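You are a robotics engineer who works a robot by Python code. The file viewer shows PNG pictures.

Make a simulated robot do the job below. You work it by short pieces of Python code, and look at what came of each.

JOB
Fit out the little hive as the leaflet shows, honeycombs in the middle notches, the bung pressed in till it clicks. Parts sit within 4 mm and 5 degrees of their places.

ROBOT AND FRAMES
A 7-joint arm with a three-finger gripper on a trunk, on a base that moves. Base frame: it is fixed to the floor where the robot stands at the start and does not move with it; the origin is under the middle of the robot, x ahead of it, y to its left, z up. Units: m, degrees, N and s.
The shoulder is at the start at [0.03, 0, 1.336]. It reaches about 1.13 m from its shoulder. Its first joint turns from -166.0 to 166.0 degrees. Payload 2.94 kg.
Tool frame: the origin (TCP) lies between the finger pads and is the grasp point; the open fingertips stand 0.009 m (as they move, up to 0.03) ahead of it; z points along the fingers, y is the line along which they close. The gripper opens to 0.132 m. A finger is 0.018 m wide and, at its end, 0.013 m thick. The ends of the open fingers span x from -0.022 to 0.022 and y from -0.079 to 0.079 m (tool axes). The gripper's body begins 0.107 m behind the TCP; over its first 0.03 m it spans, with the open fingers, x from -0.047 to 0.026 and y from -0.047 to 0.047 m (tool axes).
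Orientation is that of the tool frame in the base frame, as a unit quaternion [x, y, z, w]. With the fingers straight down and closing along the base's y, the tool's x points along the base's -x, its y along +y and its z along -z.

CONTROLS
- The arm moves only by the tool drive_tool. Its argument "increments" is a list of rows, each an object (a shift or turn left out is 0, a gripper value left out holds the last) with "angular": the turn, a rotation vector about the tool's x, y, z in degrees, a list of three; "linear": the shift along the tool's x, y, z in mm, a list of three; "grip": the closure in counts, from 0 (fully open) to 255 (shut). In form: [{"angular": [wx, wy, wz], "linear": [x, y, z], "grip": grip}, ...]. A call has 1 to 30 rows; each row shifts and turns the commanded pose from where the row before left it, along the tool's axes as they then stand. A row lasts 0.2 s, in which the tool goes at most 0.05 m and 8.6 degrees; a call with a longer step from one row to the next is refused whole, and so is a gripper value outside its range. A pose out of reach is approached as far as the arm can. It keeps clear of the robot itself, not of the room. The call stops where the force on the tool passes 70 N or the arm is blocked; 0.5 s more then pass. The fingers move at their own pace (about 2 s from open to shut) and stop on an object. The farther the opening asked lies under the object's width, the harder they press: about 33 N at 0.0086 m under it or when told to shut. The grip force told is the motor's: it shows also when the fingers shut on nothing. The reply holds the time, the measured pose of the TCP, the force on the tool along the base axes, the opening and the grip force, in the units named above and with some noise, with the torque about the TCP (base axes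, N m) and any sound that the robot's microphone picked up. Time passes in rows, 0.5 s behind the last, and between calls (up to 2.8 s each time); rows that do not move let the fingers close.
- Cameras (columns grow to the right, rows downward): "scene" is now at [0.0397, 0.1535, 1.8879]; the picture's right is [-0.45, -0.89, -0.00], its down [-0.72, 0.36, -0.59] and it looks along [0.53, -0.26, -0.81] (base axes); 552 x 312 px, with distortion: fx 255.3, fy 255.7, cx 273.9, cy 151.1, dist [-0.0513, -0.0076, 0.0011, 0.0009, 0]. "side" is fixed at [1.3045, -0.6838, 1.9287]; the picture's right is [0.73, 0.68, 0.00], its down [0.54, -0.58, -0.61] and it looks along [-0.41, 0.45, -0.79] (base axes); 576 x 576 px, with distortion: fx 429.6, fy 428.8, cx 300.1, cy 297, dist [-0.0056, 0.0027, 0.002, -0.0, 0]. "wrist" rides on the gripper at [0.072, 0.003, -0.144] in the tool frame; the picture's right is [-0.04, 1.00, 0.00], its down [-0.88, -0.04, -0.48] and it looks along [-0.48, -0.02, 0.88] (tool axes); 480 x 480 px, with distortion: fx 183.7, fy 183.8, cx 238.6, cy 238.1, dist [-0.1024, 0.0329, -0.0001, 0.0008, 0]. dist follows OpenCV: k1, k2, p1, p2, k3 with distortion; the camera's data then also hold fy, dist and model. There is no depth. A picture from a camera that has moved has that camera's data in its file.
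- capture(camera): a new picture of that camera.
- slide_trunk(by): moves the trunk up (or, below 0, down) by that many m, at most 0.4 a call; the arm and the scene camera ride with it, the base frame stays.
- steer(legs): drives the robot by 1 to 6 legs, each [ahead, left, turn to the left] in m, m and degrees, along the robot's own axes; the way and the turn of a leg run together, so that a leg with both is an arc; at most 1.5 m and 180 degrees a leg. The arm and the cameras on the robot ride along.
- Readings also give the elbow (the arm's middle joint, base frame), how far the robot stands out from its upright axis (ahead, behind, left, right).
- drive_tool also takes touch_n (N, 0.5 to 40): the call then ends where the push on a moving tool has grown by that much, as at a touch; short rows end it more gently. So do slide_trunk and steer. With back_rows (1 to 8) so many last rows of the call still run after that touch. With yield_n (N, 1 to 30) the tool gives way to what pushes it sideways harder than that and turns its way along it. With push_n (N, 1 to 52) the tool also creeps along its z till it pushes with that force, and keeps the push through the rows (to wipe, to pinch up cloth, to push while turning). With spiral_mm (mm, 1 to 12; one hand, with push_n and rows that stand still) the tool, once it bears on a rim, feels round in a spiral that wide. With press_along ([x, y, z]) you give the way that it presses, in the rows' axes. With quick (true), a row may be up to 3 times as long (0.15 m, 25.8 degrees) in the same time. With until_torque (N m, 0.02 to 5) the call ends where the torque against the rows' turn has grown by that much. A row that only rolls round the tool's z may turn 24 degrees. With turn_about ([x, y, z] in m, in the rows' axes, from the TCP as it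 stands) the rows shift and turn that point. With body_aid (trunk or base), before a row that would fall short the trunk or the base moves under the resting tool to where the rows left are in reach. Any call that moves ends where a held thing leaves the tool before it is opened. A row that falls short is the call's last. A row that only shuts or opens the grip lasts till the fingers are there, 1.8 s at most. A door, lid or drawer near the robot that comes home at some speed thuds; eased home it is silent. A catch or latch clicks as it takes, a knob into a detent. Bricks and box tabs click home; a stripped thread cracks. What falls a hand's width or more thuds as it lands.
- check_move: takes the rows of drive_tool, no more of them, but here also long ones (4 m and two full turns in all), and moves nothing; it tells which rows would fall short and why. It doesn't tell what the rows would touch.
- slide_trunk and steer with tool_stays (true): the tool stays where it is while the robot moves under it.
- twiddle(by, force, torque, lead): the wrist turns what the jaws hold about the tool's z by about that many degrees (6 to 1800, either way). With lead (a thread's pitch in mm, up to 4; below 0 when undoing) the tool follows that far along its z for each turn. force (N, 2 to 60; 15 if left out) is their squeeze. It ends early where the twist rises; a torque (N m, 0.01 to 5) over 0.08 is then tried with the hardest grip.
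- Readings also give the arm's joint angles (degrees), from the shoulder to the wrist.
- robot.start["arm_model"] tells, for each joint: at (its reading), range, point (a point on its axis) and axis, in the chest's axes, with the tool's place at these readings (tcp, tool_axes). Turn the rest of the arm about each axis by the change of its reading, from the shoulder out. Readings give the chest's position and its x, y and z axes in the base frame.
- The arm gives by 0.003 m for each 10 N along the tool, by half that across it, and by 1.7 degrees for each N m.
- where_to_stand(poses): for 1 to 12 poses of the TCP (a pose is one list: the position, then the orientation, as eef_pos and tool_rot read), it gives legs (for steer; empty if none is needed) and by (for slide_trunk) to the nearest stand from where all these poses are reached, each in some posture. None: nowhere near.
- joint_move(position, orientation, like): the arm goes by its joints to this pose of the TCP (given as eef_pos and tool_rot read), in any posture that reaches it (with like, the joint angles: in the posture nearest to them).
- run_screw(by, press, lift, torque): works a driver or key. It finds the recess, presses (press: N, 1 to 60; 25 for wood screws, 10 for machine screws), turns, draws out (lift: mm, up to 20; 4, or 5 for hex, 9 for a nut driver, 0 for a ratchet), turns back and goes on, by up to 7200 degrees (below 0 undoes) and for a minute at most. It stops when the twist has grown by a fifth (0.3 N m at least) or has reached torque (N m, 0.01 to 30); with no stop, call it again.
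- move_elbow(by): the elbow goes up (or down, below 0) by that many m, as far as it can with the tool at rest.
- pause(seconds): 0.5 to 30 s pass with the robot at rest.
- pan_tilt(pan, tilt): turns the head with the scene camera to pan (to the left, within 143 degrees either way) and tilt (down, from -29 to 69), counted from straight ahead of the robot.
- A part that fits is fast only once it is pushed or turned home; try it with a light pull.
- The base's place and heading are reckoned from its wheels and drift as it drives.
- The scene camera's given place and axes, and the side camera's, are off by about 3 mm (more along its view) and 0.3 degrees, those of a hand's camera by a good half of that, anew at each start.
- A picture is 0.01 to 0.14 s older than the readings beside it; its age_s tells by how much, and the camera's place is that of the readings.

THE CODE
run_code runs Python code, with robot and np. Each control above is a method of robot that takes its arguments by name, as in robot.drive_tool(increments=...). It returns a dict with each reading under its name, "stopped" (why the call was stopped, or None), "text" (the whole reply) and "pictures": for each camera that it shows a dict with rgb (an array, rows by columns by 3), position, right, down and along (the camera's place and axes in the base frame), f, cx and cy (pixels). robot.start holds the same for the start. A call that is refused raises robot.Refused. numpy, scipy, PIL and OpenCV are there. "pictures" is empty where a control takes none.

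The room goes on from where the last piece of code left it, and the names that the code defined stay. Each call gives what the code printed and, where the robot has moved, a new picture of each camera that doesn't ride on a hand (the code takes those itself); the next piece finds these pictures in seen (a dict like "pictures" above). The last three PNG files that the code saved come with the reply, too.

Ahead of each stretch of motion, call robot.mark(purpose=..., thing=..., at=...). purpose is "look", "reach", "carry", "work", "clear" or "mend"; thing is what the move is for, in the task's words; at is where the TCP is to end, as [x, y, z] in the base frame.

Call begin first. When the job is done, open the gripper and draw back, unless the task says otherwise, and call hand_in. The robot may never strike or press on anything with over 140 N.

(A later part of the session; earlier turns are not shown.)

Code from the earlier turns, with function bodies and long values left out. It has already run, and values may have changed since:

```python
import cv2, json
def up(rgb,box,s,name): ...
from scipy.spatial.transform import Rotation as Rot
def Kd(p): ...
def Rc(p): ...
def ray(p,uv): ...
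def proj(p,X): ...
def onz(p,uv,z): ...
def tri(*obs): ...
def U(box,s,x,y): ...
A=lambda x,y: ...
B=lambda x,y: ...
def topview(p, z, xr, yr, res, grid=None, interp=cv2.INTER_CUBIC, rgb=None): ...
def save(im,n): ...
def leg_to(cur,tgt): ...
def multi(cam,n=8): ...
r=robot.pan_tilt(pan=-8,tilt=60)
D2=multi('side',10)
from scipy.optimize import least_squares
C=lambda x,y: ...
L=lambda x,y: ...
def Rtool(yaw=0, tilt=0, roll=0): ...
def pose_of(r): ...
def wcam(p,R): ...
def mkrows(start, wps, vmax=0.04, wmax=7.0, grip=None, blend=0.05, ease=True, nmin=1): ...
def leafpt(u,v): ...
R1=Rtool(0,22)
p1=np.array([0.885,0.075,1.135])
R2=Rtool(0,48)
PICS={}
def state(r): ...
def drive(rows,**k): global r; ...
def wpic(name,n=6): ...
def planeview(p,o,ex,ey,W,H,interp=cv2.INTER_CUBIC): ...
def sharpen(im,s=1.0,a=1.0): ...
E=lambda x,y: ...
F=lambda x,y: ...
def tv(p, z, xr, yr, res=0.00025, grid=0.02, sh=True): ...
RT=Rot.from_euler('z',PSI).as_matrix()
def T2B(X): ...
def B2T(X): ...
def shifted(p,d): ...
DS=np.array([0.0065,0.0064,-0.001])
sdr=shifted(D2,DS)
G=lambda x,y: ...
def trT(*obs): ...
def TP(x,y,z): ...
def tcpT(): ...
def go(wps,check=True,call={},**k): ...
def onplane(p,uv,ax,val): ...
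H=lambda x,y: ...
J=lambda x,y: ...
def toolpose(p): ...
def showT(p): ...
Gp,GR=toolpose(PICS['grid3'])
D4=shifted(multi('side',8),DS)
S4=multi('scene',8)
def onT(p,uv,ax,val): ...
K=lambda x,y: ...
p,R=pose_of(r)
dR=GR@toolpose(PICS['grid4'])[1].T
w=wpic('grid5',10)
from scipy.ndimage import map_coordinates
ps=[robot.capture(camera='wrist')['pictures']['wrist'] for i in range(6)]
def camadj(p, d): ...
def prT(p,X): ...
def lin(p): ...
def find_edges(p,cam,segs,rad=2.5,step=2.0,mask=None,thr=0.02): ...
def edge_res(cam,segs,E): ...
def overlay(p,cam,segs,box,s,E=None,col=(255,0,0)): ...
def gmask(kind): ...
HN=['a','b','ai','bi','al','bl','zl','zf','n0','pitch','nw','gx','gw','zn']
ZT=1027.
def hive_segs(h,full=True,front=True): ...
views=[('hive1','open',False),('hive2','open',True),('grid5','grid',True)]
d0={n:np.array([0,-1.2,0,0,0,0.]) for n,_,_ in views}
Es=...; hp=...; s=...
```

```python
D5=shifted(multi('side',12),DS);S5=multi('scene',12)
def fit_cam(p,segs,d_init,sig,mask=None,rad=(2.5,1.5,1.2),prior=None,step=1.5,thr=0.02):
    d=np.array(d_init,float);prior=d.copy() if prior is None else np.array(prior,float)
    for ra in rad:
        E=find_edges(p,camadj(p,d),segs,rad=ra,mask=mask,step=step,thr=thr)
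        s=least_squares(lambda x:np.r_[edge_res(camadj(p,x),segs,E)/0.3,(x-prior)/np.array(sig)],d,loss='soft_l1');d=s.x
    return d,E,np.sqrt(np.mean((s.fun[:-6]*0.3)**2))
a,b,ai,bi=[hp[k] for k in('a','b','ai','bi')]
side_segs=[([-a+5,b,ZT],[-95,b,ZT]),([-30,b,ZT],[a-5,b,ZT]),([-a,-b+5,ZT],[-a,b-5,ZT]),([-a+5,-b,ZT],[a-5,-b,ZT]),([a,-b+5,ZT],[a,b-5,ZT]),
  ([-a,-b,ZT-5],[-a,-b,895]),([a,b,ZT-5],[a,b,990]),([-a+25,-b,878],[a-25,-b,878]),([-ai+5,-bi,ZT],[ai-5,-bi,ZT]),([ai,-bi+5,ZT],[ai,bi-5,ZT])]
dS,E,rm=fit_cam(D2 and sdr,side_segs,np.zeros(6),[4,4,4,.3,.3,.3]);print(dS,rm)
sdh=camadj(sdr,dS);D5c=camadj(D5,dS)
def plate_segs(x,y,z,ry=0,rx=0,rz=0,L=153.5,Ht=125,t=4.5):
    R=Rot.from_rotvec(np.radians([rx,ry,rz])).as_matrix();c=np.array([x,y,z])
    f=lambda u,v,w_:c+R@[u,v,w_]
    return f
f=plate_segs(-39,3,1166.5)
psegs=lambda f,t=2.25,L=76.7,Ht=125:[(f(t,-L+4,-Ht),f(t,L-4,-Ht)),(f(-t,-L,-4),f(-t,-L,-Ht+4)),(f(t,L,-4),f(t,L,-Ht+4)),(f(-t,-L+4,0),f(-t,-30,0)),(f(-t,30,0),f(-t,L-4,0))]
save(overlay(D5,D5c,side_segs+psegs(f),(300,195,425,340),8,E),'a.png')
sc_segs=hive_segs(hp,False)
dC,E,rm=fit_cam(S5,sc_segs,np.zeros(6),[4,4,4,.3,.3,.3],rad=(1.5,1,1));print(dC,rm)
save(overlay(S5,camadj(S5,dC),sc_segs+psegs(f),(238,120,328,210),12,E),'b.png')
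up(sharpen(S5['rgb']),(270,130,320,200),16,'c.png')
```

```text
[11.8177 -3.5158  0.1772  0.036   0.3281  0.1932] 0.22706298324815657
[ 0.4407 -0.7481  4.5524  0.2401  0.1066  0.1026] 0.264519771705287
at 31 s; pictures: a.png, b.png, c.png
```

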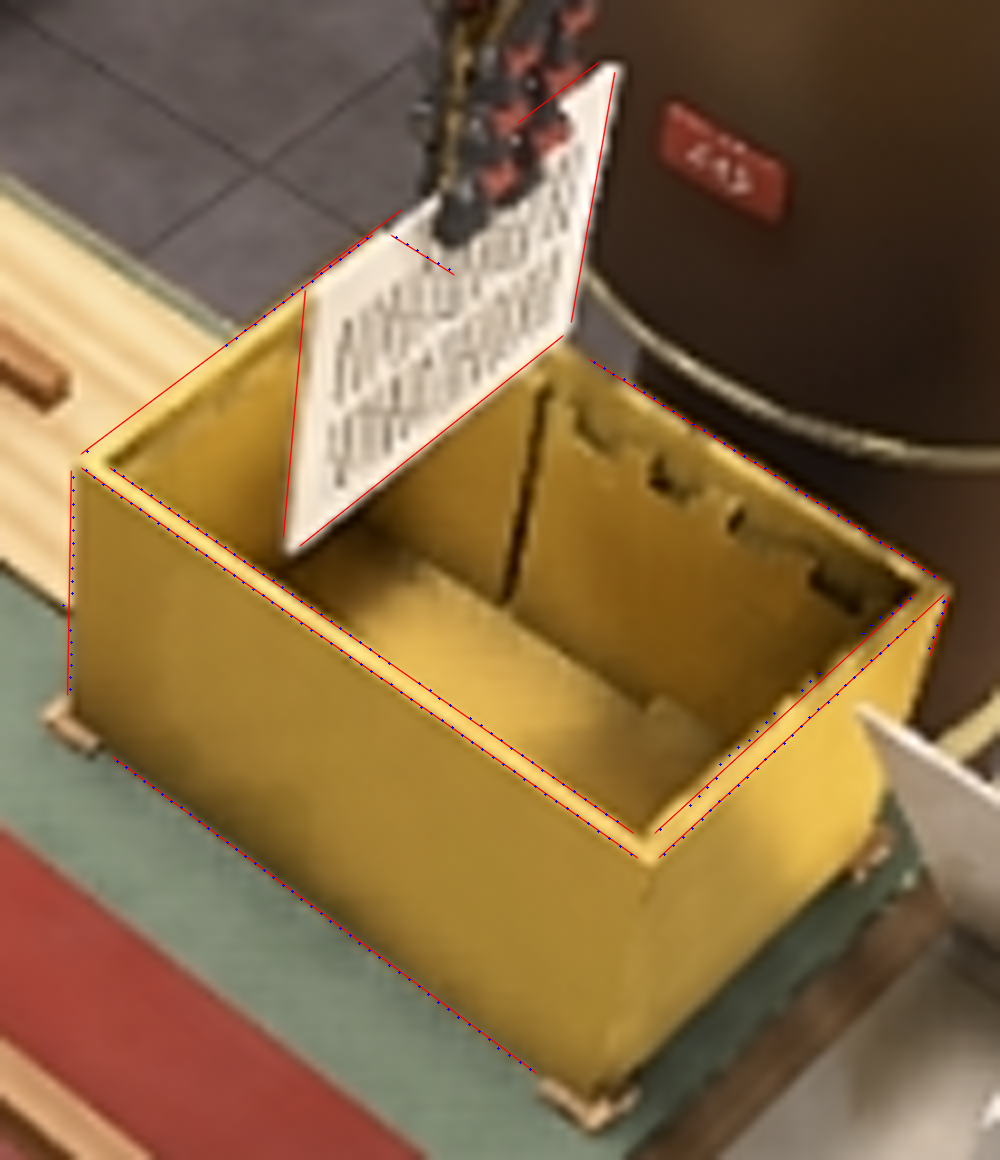

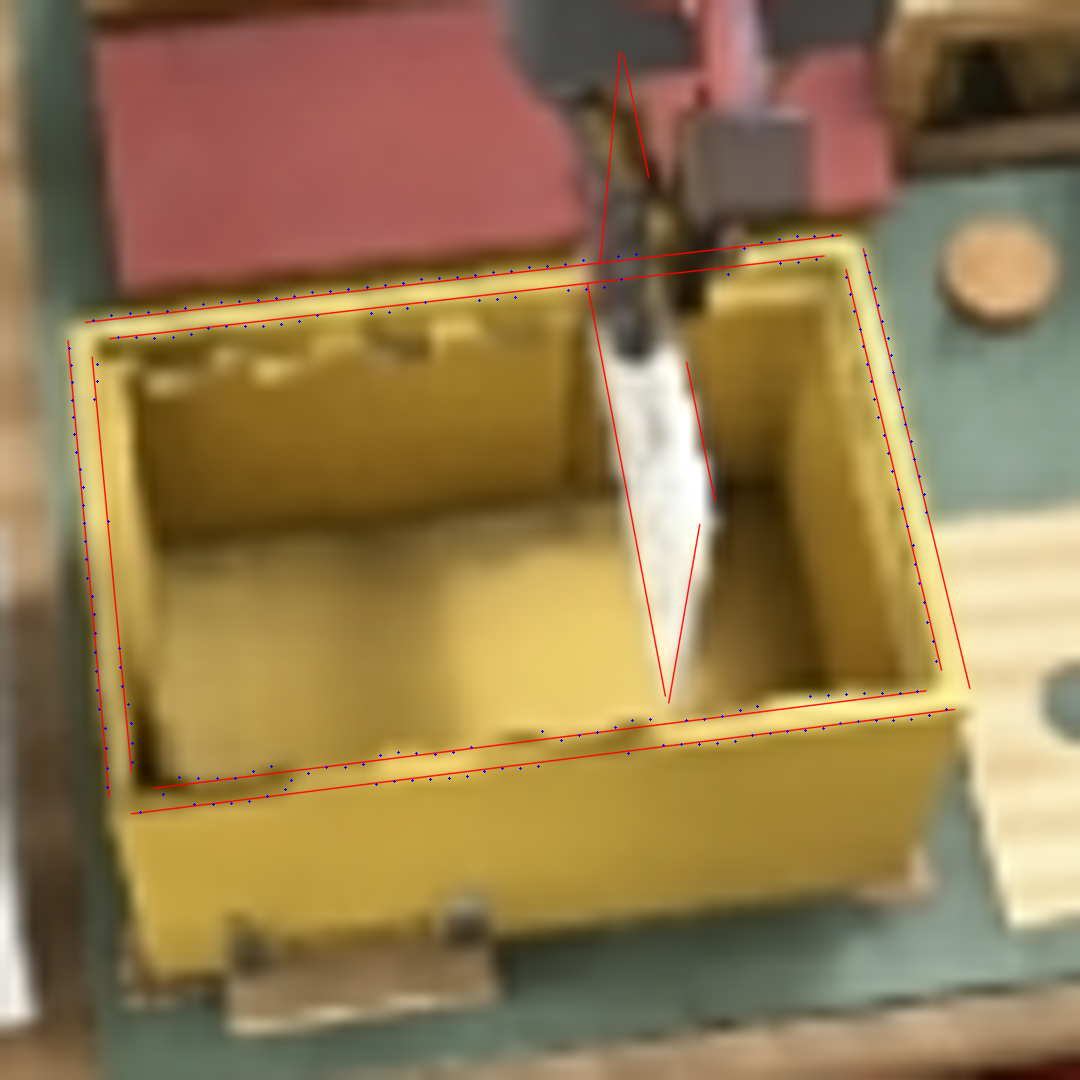

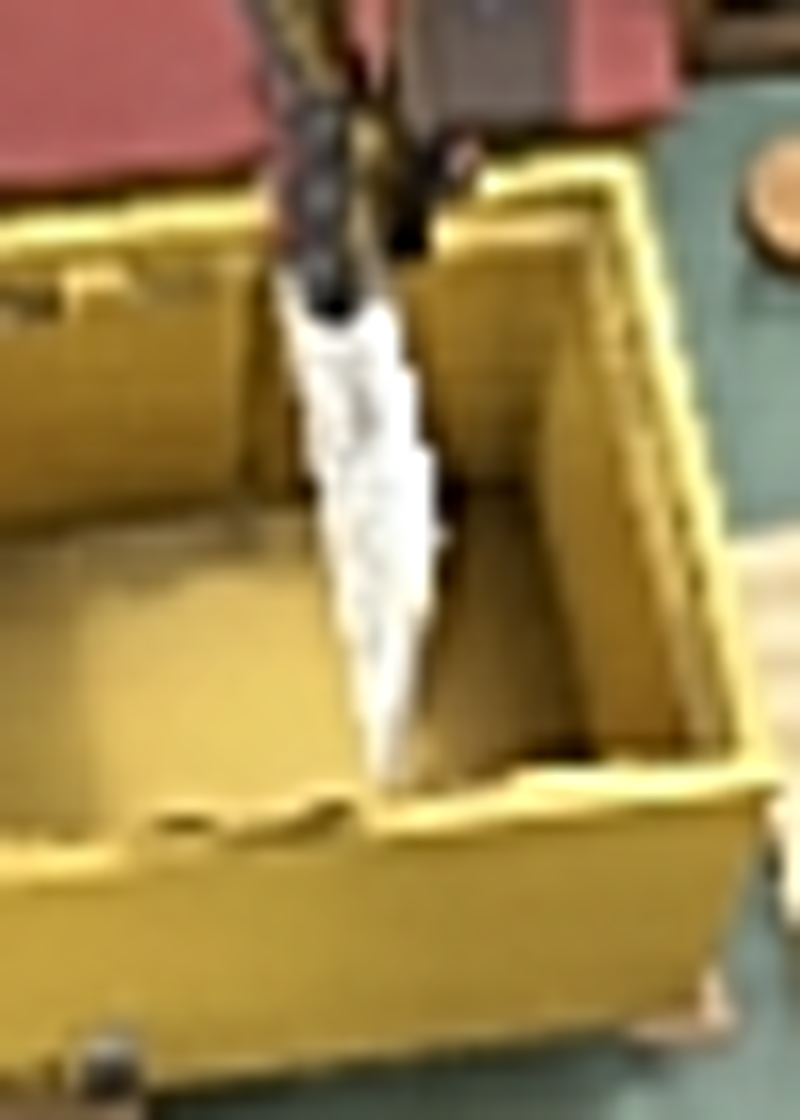

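```python
S5c=camadj(S5,dC)
def pl_side(f,e,t=2.25,L=76.7,Ht=125):
    t+=e;L+=e
    return [(f(t,-L+6,-Ht-e),f(t,L-15,-Ht-e)),(f(-t,-L,-6),f(-t,-L,-Ht+6)),(f(t,L,-6),f(t,L,-Ht+6)),(f(-t,-L+42,e),f(-t,-26,e)),(f(-t,55,e),f(-t,L-4,e))]
def pl_scene(f,e,t=2.25,L=76.7,Ht=125):
    t+=e;L+=e
    return [(f(t,-L+22,-Ht-e),f(t,L-10,-Ht-e)),(f(-t,L,-10),f(-t,L,-Ht+15)),(f(-t,28,e),f(-t,L-6,e))]
x=np.array([-39,3,1166.5,0.2,0.,0,0.3,0.3])
for ra in(1.8,1.3,1.3):
    f=plate_segs(*x[:6])
    E1=find_edges(D5,D5c,pl_side(f,x[6]),rad=ra,step=1);E2=find_edges(S5,S5c,pl_scene(f,x[7]),rad=ra,step=1)
    def ff(x):
        f=plate_segs(*x[:6])
        return np.r_[edge_res(D5c,pl_side(f,x[6]),E1)/0.4,edge_res(S5c,pl_scene(f,x[7]),E2)/0.4,(x[2:]-[1166,0.25,-0.15,0,0.3,0.3])/[1,.1,.15,.1,.4,.4]]
    s=least_squares(ff,x,loss='soft_l1');x=s.x
    f=plate_segs(*x[:6]);print(x,'bottom',f(0,0,-125),len(E1),len(E2),np.sqrt(np.diag(np.linalg.inv(s.jac.T@s.jac))))
save(overlay(D5,D5c,pl_side(f,x[6]),(325,195,390,275),12,E1),'a.png')
save(overlay(S5,S5c,pl_scene(f,x[7]),(270,130,320,200),14,E2),'b.png')
# plate's top ends in the hand picture, with the camera fitted to the hive
g5=PICS['grid5'];g5c=camadj(g5,d0['grid5'])
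print(B2T(g5c['position'])*1000)
save(tv(g5c,1.166,(-0.07,-0.01),(-0.09,0.09),0.00015,0.01),'c.png')
```

```text
[ -37.3361    3.5626 1165.7539    0.2697   -0.177     0.05     -0.3353    0.3184] bottom [ -37.9244    3.1762 1040.7559] 96 50 [0.2645 0.4424 0.5307 0.0924 0.1433 0.0973 0.1064 0.1833]
[ -37.2816    3.9261 1165.6949    0.283    -0.2328    0.0882   -0.4029    0.2932] bottom [ -37.8985    3.4178 1040.6975] 103 52 [0.2729 0.457  0.5431 0.0966 0.1668 0.1141 0.1092 0.1802]
[ -37.2532    3.9916 1165.7192    0.2872   -0.2555    0.105    -0.415     0.2884] bottom [ -37.8793    3.4336 1040.722 ] 103 52 [0.2765 0.4646 0.5577 0.0986 0.1817 0.1235 0.1136 0.181 ]
[ -37.0408   74.4414 1321.96  ]
at 31 s; pictures: a.png, b.png, c.png
```

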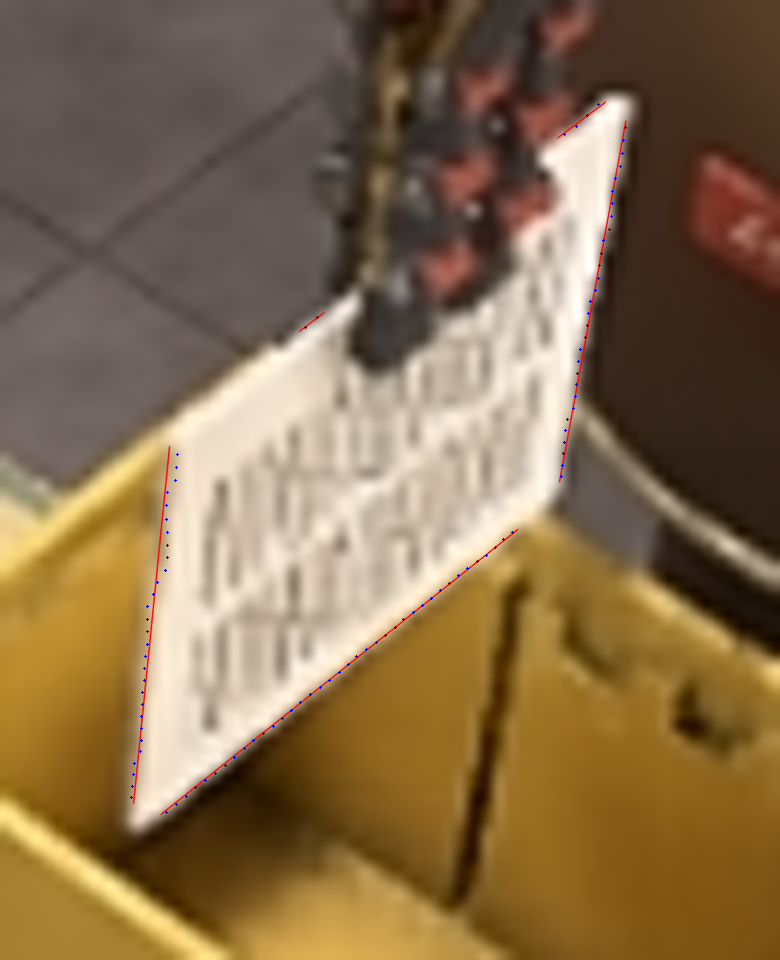

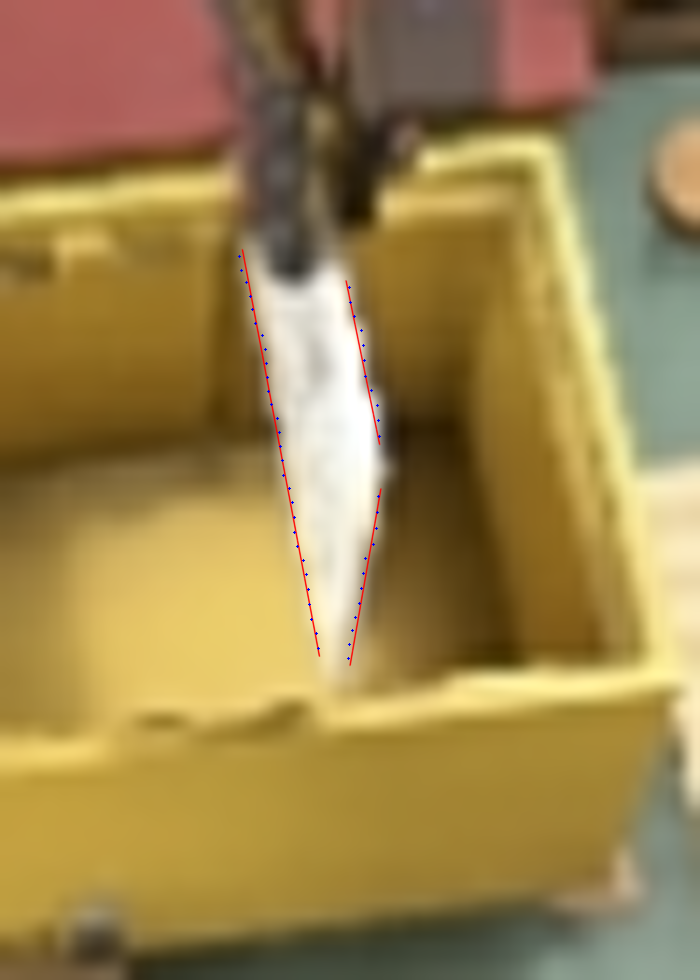

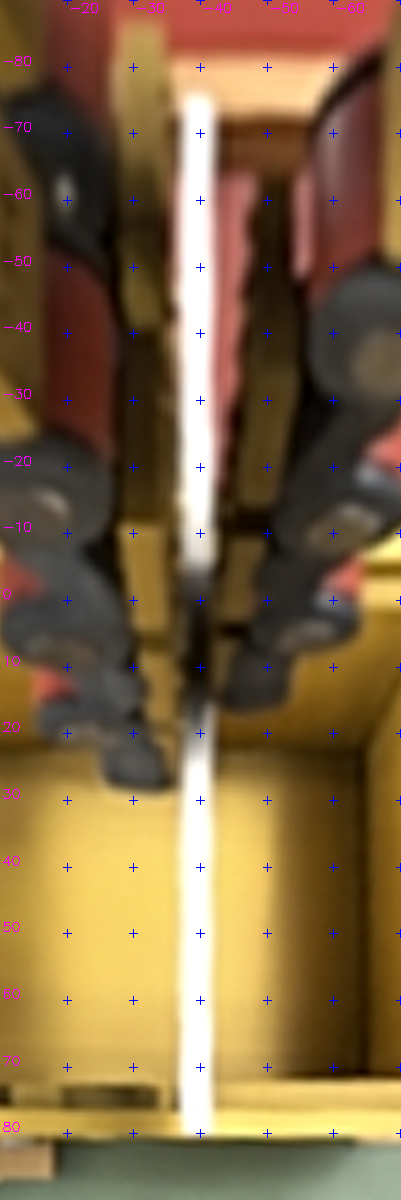

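```python
def relrows(steps,R=None):
    # steps: list of (shift mm in table axes, turn deg in table axes about the TCP, n rows[, grip])
    R=pose_of(r)[1] if R is None else R;rows=[]
    for st in steps:
        d,wv,n=st[:3]
        d=RT@np.array(d,float)/n;wv=RT@np.array(wv if wv is not None else [0,0,0],float)/n
        for k in range(n):
            row={'linear':[float(v) for v in R.T@d],'angular':[float(v) for v in R.T@wv]}
            if len(st)>3 and k==0: row['grip']=int(st[3])
            rows.append(row);R=Rot.from_rotvec(np.radians(wv)).as_matrix()@R
    return rows
def Rbest():
    # mean of the two readings of the tool's orientation
    p=robot.capture(camera='wrist')['pictures']['wrist']
    return Rot.from_matrix([pose_of(r)[1],toolpose(p)[1]]).mean().as_matrix()
def rel(steps,**call):
    drive(relrows(steps,Rbest()),**call);tcpT()
rel([([0.7,-3.0,-8],[0.24,-0.25,0],2),([0,0,-14],None,7)],touch_n=3)
def look_plate(name,z0):
    w=wpic(name,8);showT(w)
    d,E,rm=fit_cam(w,hive_segs(hp),[-2.5,-1.2,0,0,-0.4,0.2],[1,1,1,.15,.1,.15],mask=gmask('grid'));print('wrist fit',d,rm)
    wc=camadj(w,d);print('cam',B2T(wc['position'])*1000)
    return w,wc
w,wc=look_plate('grid6',1144)
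save(tv(wc,1.144,(-0.07,-0.01),(-0.09,0.09),0.00015,0.01),'c.png')
D6=shifted(multi('side',12),DS);S6=multi('scene',12)
up(sharpen(D6['rgb']),(325,200,390,285),12,'a.png')
up(sharpen(w['rgb']),(200,110,290,250),8,'b.png')
```

```text
clock: 33.3 | eef_pos: [0.846, 0.044, 1.1636] | tool_rot: [0.715, 0.699, 0.001, 0.0] | force: [0.1, 0.1, 0.3] | torque: [0.0, 0.0, 0.0] | grip_width: 0.0042 | finger_force: 30.7 | joint angles: [-7.5, -8.8, 46.2, 99.6, 0.2, 43.0, 7.5] | joints allow a turn about the tool's z of: [160.0, -180.0] | trunk travel left (down, up): [-0.398, 0.142] | robot x, y, heading: [0.7952, 0.5221, -91.4] | stopped in row 8: the force on the tool changed by as much as was asked; the commanded pose now lies on the row's line, as far along as the tool got
TCP in T [ -37.    -1.9 1163.6] rot [ 0.08 -0.08  0.1 ] open 0.0042 F [0.1, 0.1, 0.3]
pic TCP T [ -37.    -2.7 1163.3] rot [ 0.09 -0.2  -0.03]
wrist fit [-3.0387 -0.855   0.5652  0.1107 -0.4502  0.0987] 0.256847491936872
cam [ -37.1295   67.9326 1308.1652]
at 33 s; pictures: scene, side, c.png, a.png, b.png
```

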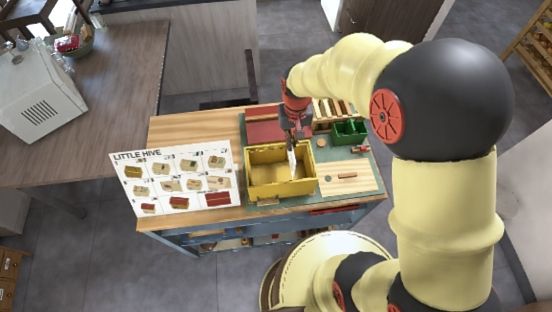

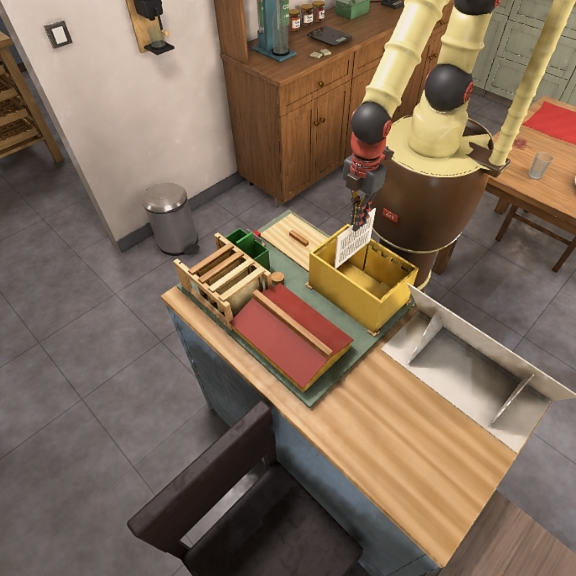

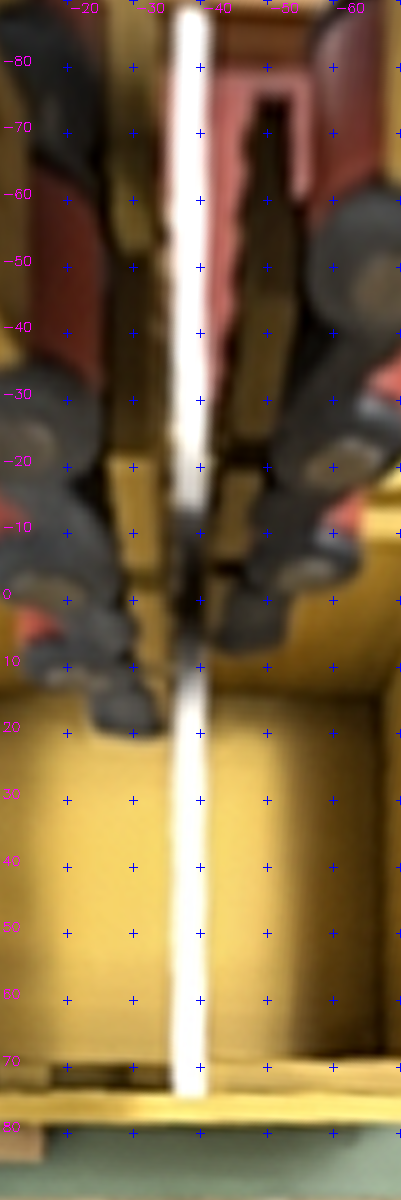

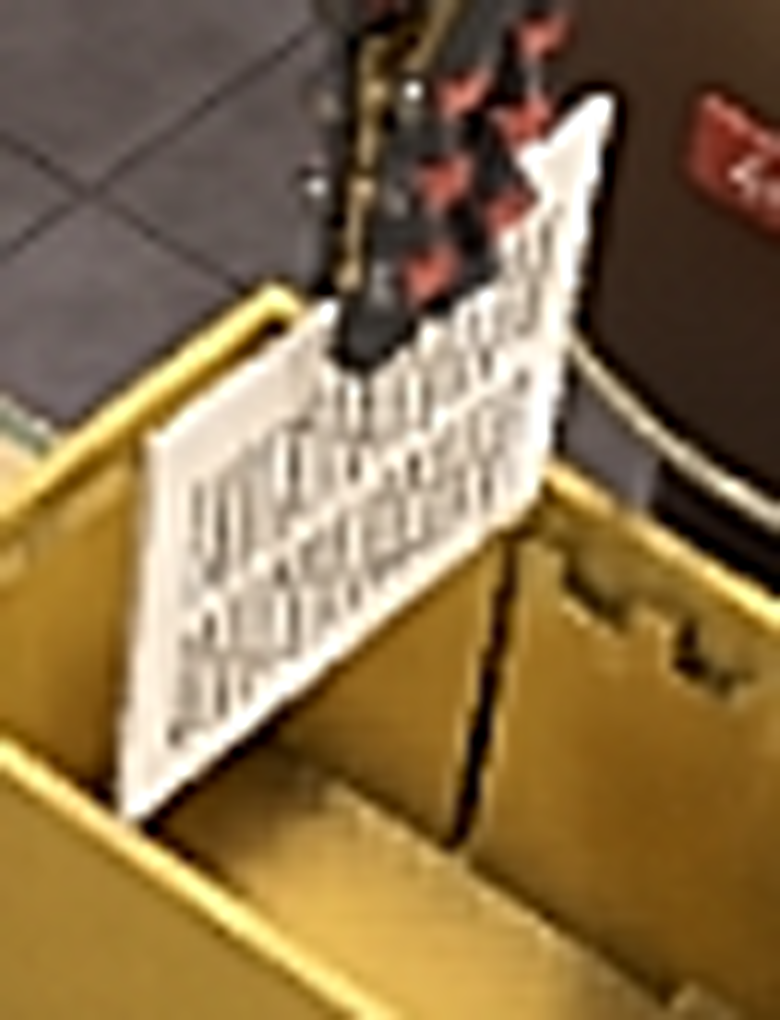

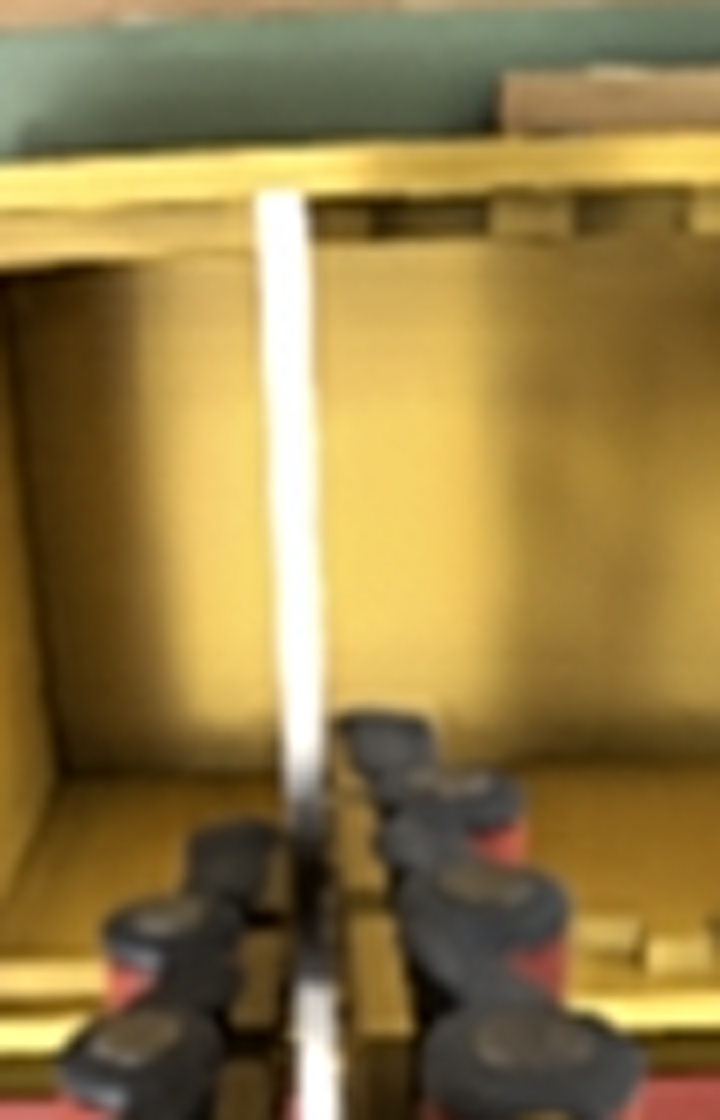

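```python
def Hm(p,R):
    T=np.eye(4);T[:3,:3]=R;T[:3,3]=p;return T
Q=lambda q:Rot.from_quat(q).as_matrix()
Rg=Q([0.717,0.698,0.002,-0.004])
log=[(Hm([0.3626,0.2745,1.2302],Q([0.715,0.699,0.002,0])),Hm(p1,R1),'hive1'),
(Hm([0.8851,0.0779,1.1364],Q([0.703,0.685,-0.139,0.133])),Hm([1.235,0.037,1.137],R2),'leaf'),
(Hm([1.2377,0.0371,1.1386],Q([0.652,0.639,-0.292,0.285])),Hm([0.86,-0.02,1.12],Rtool()),'hive2'),
(Hm([0.8584,-0.021,1.1196],Q([0.715,0.699,0.002,0.001])),Hm(TP(-395,-279.5,1075),Rtool()),'grid1'),
(Hm([0.48,-0.2229,1.0722],Q([0.716,0.698,0.001,0.001])),Hm(TP(-395.6,-278.5,1013),Rtool()),'grid2'),
(Hm([0.4812,-0.225,1.0145],Rg),Hm([0.4812,-0.225,1.1495],Rg),'grid4'),
(Hm([0.4807,-0.2224,1.1485],Rg),Hm(TP(-38.7,1.5,1180),dR@Rg),'grid5')]
def meas(n):
    a_=PICS[n]['tcp'];b_=toolpose(PICS[n]);return Hm((a_[0]+b_[0])/2,Rot.from_matrix([a_[1],b_[1]]).mean().as_matrix())
R5=meas('grid5')[:3,:3]
log.append((Hm([0,0,0],R5),Hm(RT@np.array([0.7,-3,-14.5])/1000,Rot.from_rotvec(RT@np.radians([.24,-.25,0])).as_matrix()@R5),'grid6'))
def resid(x):
    T=log[0][0].copy();T[:3,3]+=x[:3]/1000;T[:3,:3]=Rot.from_rotvec(np.radians(x[3:])).as_matrix()@T[:3,:3];o=[]
    for a_,b_,n in log:
        T=T@np.linalg.inv(a_)@b_;M=meas(n)
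        o.append(np.r_[(M[:3,3]-T[:3,3])@RT*1000,np.degrees(Rot.from_matrix(M[:3,:3]@T[:3,:3].T).as_rotvec())@RT])
    return np.array(o)
s=least_squares(lambda x:(resid(x)*[1,1,1,5,5,5]).ravel(),np.zeros(6));print(s.x);print(np.round(resid(s.x),2))
for n in('grid3','grid5','grid6'):
    im=PICS[n]['rgb'].astype(float)
    print(n,np.round(im[128:138,234:236,2].mean(1)),np.round(im[284:293,240:242,2].mean(1)))
```

```text
[ 0.9061  1.2631  2.3543 -0.1119  0.058   0.063 ]
[[-0.52  0.93 -0.25 -0.04  0.13 -0.18]
 [ 1.05 -0.28  0.41 -0.22  0.22 -0.01]
 [-0.16 -0.58  1.73 -0.16  0.05  0.1 ]
 [-0.66  0.4  -0.62 -0.04 -0.23  0.1 ]
 [-0.03 -1.11  0.31  0.14  0.    0.05]
 [-1.03  0.1  -0.    0.36 -0.03 -0.01]
 [ 0.71  1.63 -0.71  0.2   0.08  0.04]
 [ 0.63 -1.09 -0.86 -0.1  -0.07  0.14]]
grid3 [181. 183. 186. 170. 106. 126. 224. 254. 253. 253.] [243. 243. 244. 244. 213. 142. 100. 100. 102.]
grid5 [ 64.  62.  58.  52.  80. 159. 228. 246. 250. 252.] [248. 246. 244. 236. 212. 168. 144. 131. 100.]
grid6 [ 84. 126. 130. 128. 138. 172. 216. 240. 248. 250.] [246. 245. 244. 236. 196. 121. 111. 120. 122.]
at 33 s; pictures: none, as the robot has not moved
```

```python
rel([([0.2,1.2,2],None,1),([0.3,2.1,0],None,1),([0,0,0],None,1),([0,0,-10],None,7)],touch_n=3)
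w,wc=look_plate('grid7',1144)
zt=B2T(wc['position'])[2]-0.1565;print(zt)
save(tv(wc,zt,(-0.07,-0.01),(-0.09,0.09),0.00015,0.01),'c.png')
D6=shifted(multi('side',12),DS);S6=multi('scene',12)
def fit_plate(D,S,x0):
    Dc=camadj(D,dS);d,_,_=fit_cam(S,sc_segs,dC,[4,4,4,.3,.3,.3],rad=(1.5,1,1));Sc=camadj(S,d);x=np.array(x0,float)
    for ra in(1.8,1.3,1.3):
        f=plate_segs(*x[:6])
        E1=find_edges(D,Dc,pl_side(f,x[6]),rad=ra,step=1);E2=find_edges(S,Sc,pl_scene(f,x[7]),rad=ra,step=1)
        def ff(x):
            f=plate_segs(*x[:6])
            return np.r_[edge_res(Dc,pl_side(f,x[6]),E1)/0.4,edge_res(Sc,pl_scene(f,x[7]),E2)/0.4,(x[2:]-x0[2:])/[1,.1,.15,.1,.4,.4]]
        x=least_squares(ff,x,loss='soft_l1').x
    f=plate_segs(*x[:6]);print(x,'bottom',f(0,0,-125))
    return overlay(D,Dc,pl_side(f,x[6])+[([hp['gx'],hp['bl'],hp['zl']],[hp['gx'],hp['bl'],890])],(325,200,390,285),12,E1)
save(fit_plate(D6,S6,np.array([-37.5,0,zt*1000,-0.1,-0.25,0,-0.3,0.3])),'a.png')
```

```text
clock: 35.9 | eef_pos: [0.8468, 0.0467, 1.1554] | tool_rot: [0.715, 0.699, 0.001, 0.0] | force: [0.3, 0.9, -1.1] | torque: [0.03, 0.01, 0.03] | grip_width: 0.0042 | finger_force: 30.5 | joint angles: [-7.7, -8.7, 46.7, 100.0, 0.2, 41.9, 7.7] | joints allow a turn about the tool's z of: [160.0, -180.0] | trunk travel left (down, up): [-0.398, 0.142] | robot x, y, heading: [0.7952, 0.5221, -91.4]
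TCP in T [ -36.2    0.8 1155.4] rot [ 0.08 -0.08  0.1 ] open 0.0042 F [0.3, 0.9, -1.1]
pic TCP T [ -36.8    1.4 1155.8] rot [ 0.1  -0.22 -0.03]
wrist fit [-2.5285 -0.6047  0.3846  0.0161 -0.4396  0.1191] 0.2529439907320494
cam [ -36.5195   72.2866 1300.4846]
1.1439846353067413
[ -35.2975    1.1492 1144.8236   -0.0947   -0.2267    0.0015   -0.334     0.339 ] bottom [ -35.091     0.6548 1019.8247]
at 36 s; pictures: scene, side, c.png, a.png
```

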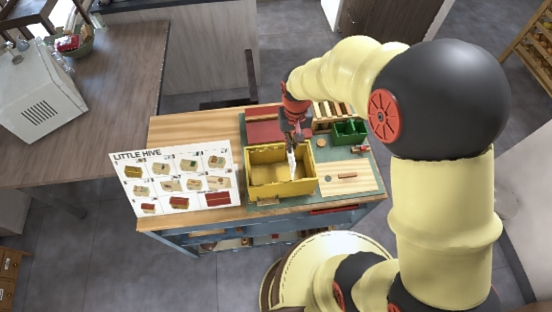

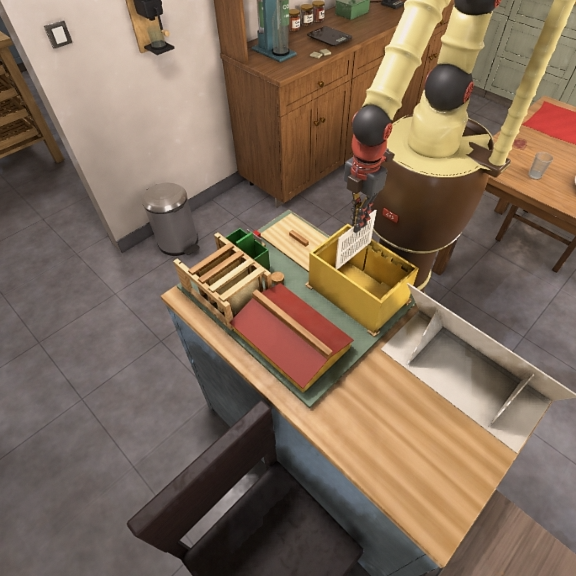

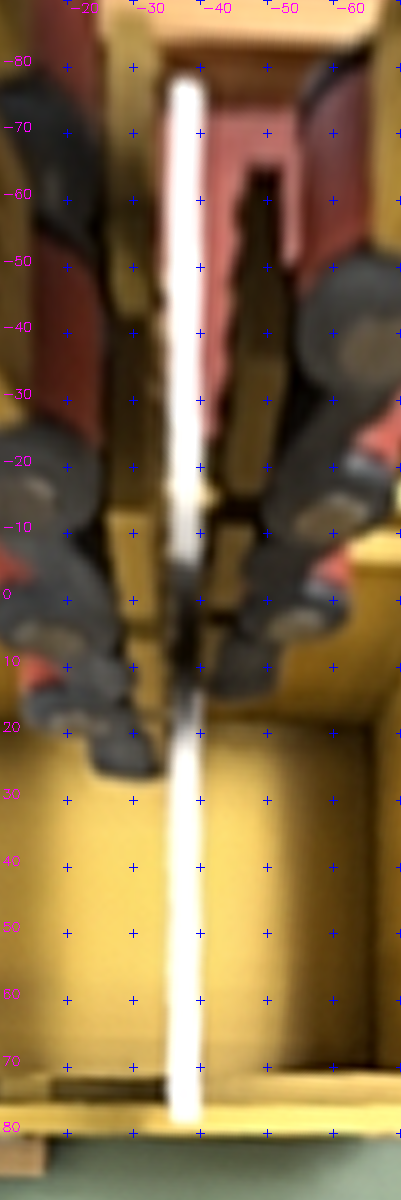

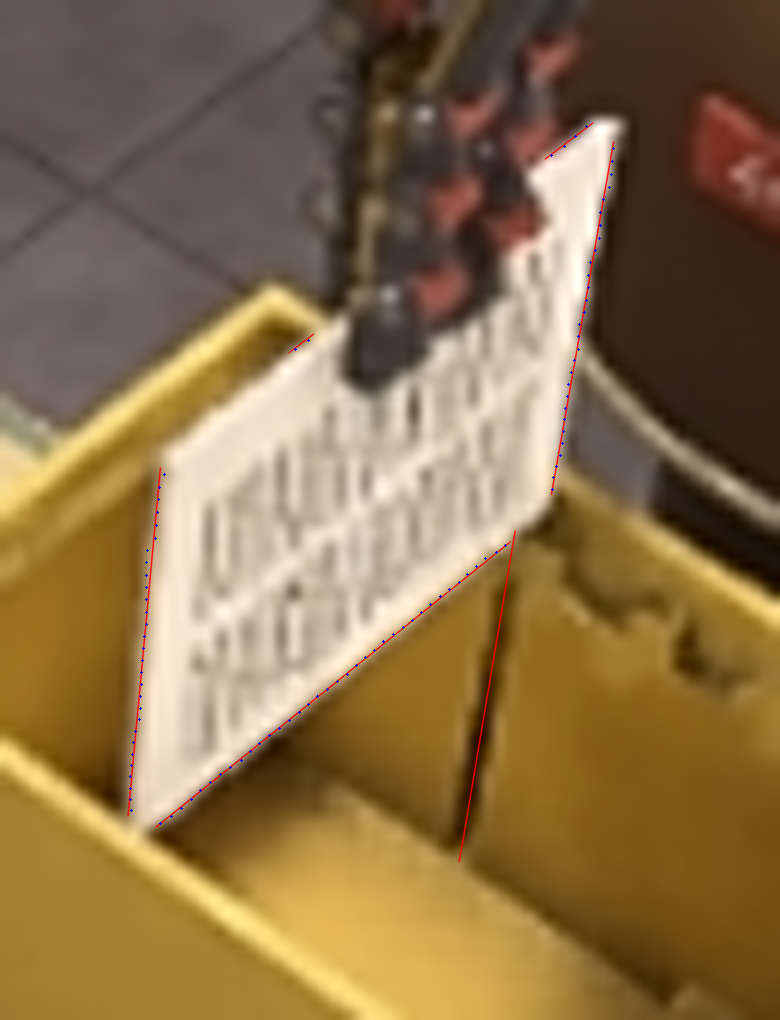

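```python
rel([([-0.5,0,-1.5],None,1),([0,0,-13.5],None,9)],touch_n=3)
```

```text
clock: 38.3 | eef_pos: [0.846, 0.0468, 1.1396] | tool_rot: [0.715, 0.699, 0.001, -0.001] | force: [-0.4, 0.2, -0.6] | torque: [0.01, 0.02, 0.0] | grip_width: 0.0042 | finger_force: 31.0 | joint angles: [-7.7, -7.6, 47.8, 99.8, 0.2, 39.9, 7.6] | joints allow a turn about the tool's z of: [160.0, -180.0] | trunk travel left (down, up): [-0.398, 0.142] | robot x, y, heading: [0.7952, 0.5221, -91.4]
TCP in T [ -37.     0.9 1139.6] rot [ 0.16 -0.    0.1 ] open 0.0042 F [-0.4, 0.2, -0.6]
at 38 s; pictures: scene, side
```

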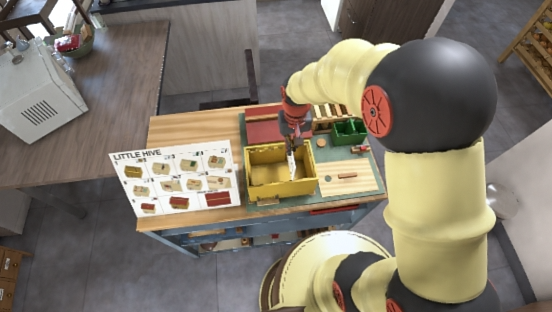

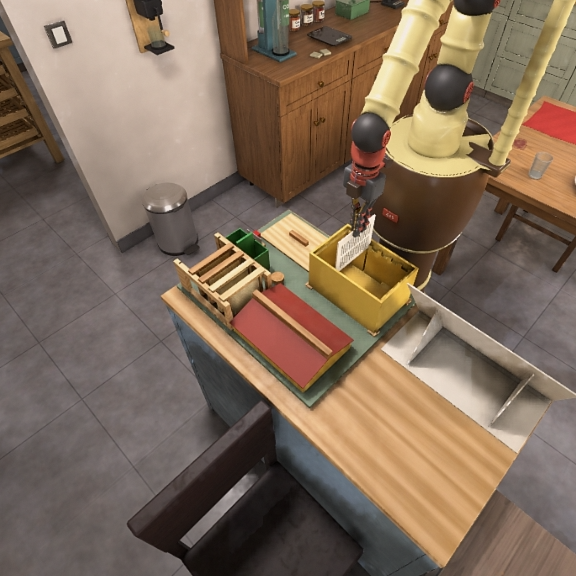

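```python
rel([([0,0,-110],None,22),([0,0,-12],None,8)],touch_n=6)
```

```text
clock: 44.4 | eef_pos: [0.8464, 0.0479, 1.0261] | tool_rot: [0.715, 0.699, 0.001, -0.001] | force: [-0.4, 0.4, 0.5] | torque: [0.04, 0.04, -0.02] | grip_width: 0.0042 | finger_force: 30.6 | joint angles: [-7.7, 2.2, 54.5, 96.1, 0.3, 27.1, 7.5] | joints allow a turn about the tool's z of: [160.0, -180.0] | trunk travel left (down, up): [-0.398, 0.142] | robot x, y, heading: [0.7952, 0.5221, -91.4] | stopped in row 28: the force on the tool changed by as much as was asked; the commanded pose now lies on the row's line, as far along as the tool got
TCP in T [ -36.7    2.  1026.1] rot [ 0.16 -0.    0.1 ] open 0.0042 F [-0.4, 0.4, 0.5]
at 44 s; pictures: scene, side
```

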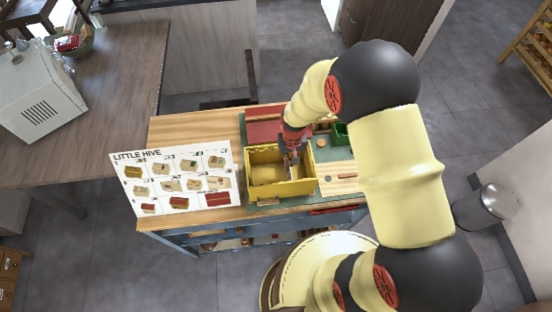

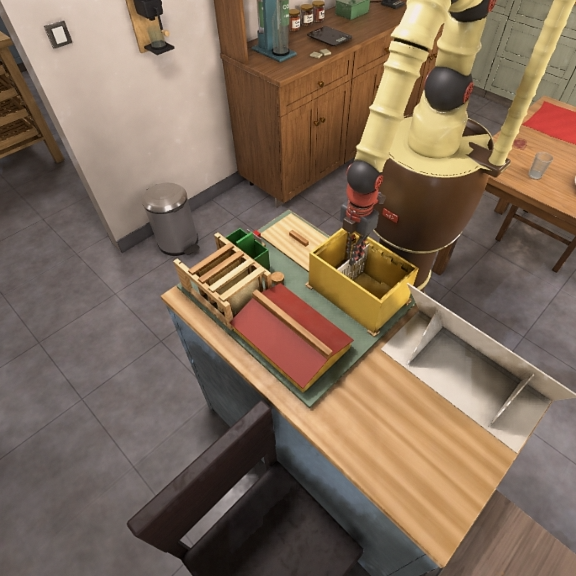

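```python
w,wc=look_plate('grid8',1014)
up(sharpen(w['rgb']),(60,60,480,340),3,'a.png')
save(tv(wc,1.0148,(-0.15,0.15),(-0.1,0.1),0.0002),'b.png')
D6=shifted(multi('side',8),DS);up(sharpen(D6['rgb']),(300,205,425,340),8,'c.png')
```

```text
pic TCP T [ -37.2    2.3 1026.1] rot [ 0.26 -0.06 -0.04]
wrist fit [-1.1955 -1.1303 -1.2196 -0.0865 -0.3462  0.1313] 0.2629690012401176
cam [ -35.0988   72.2633 1169.3804]
at 44 s; pictures: a.png, b.png, c.png
```

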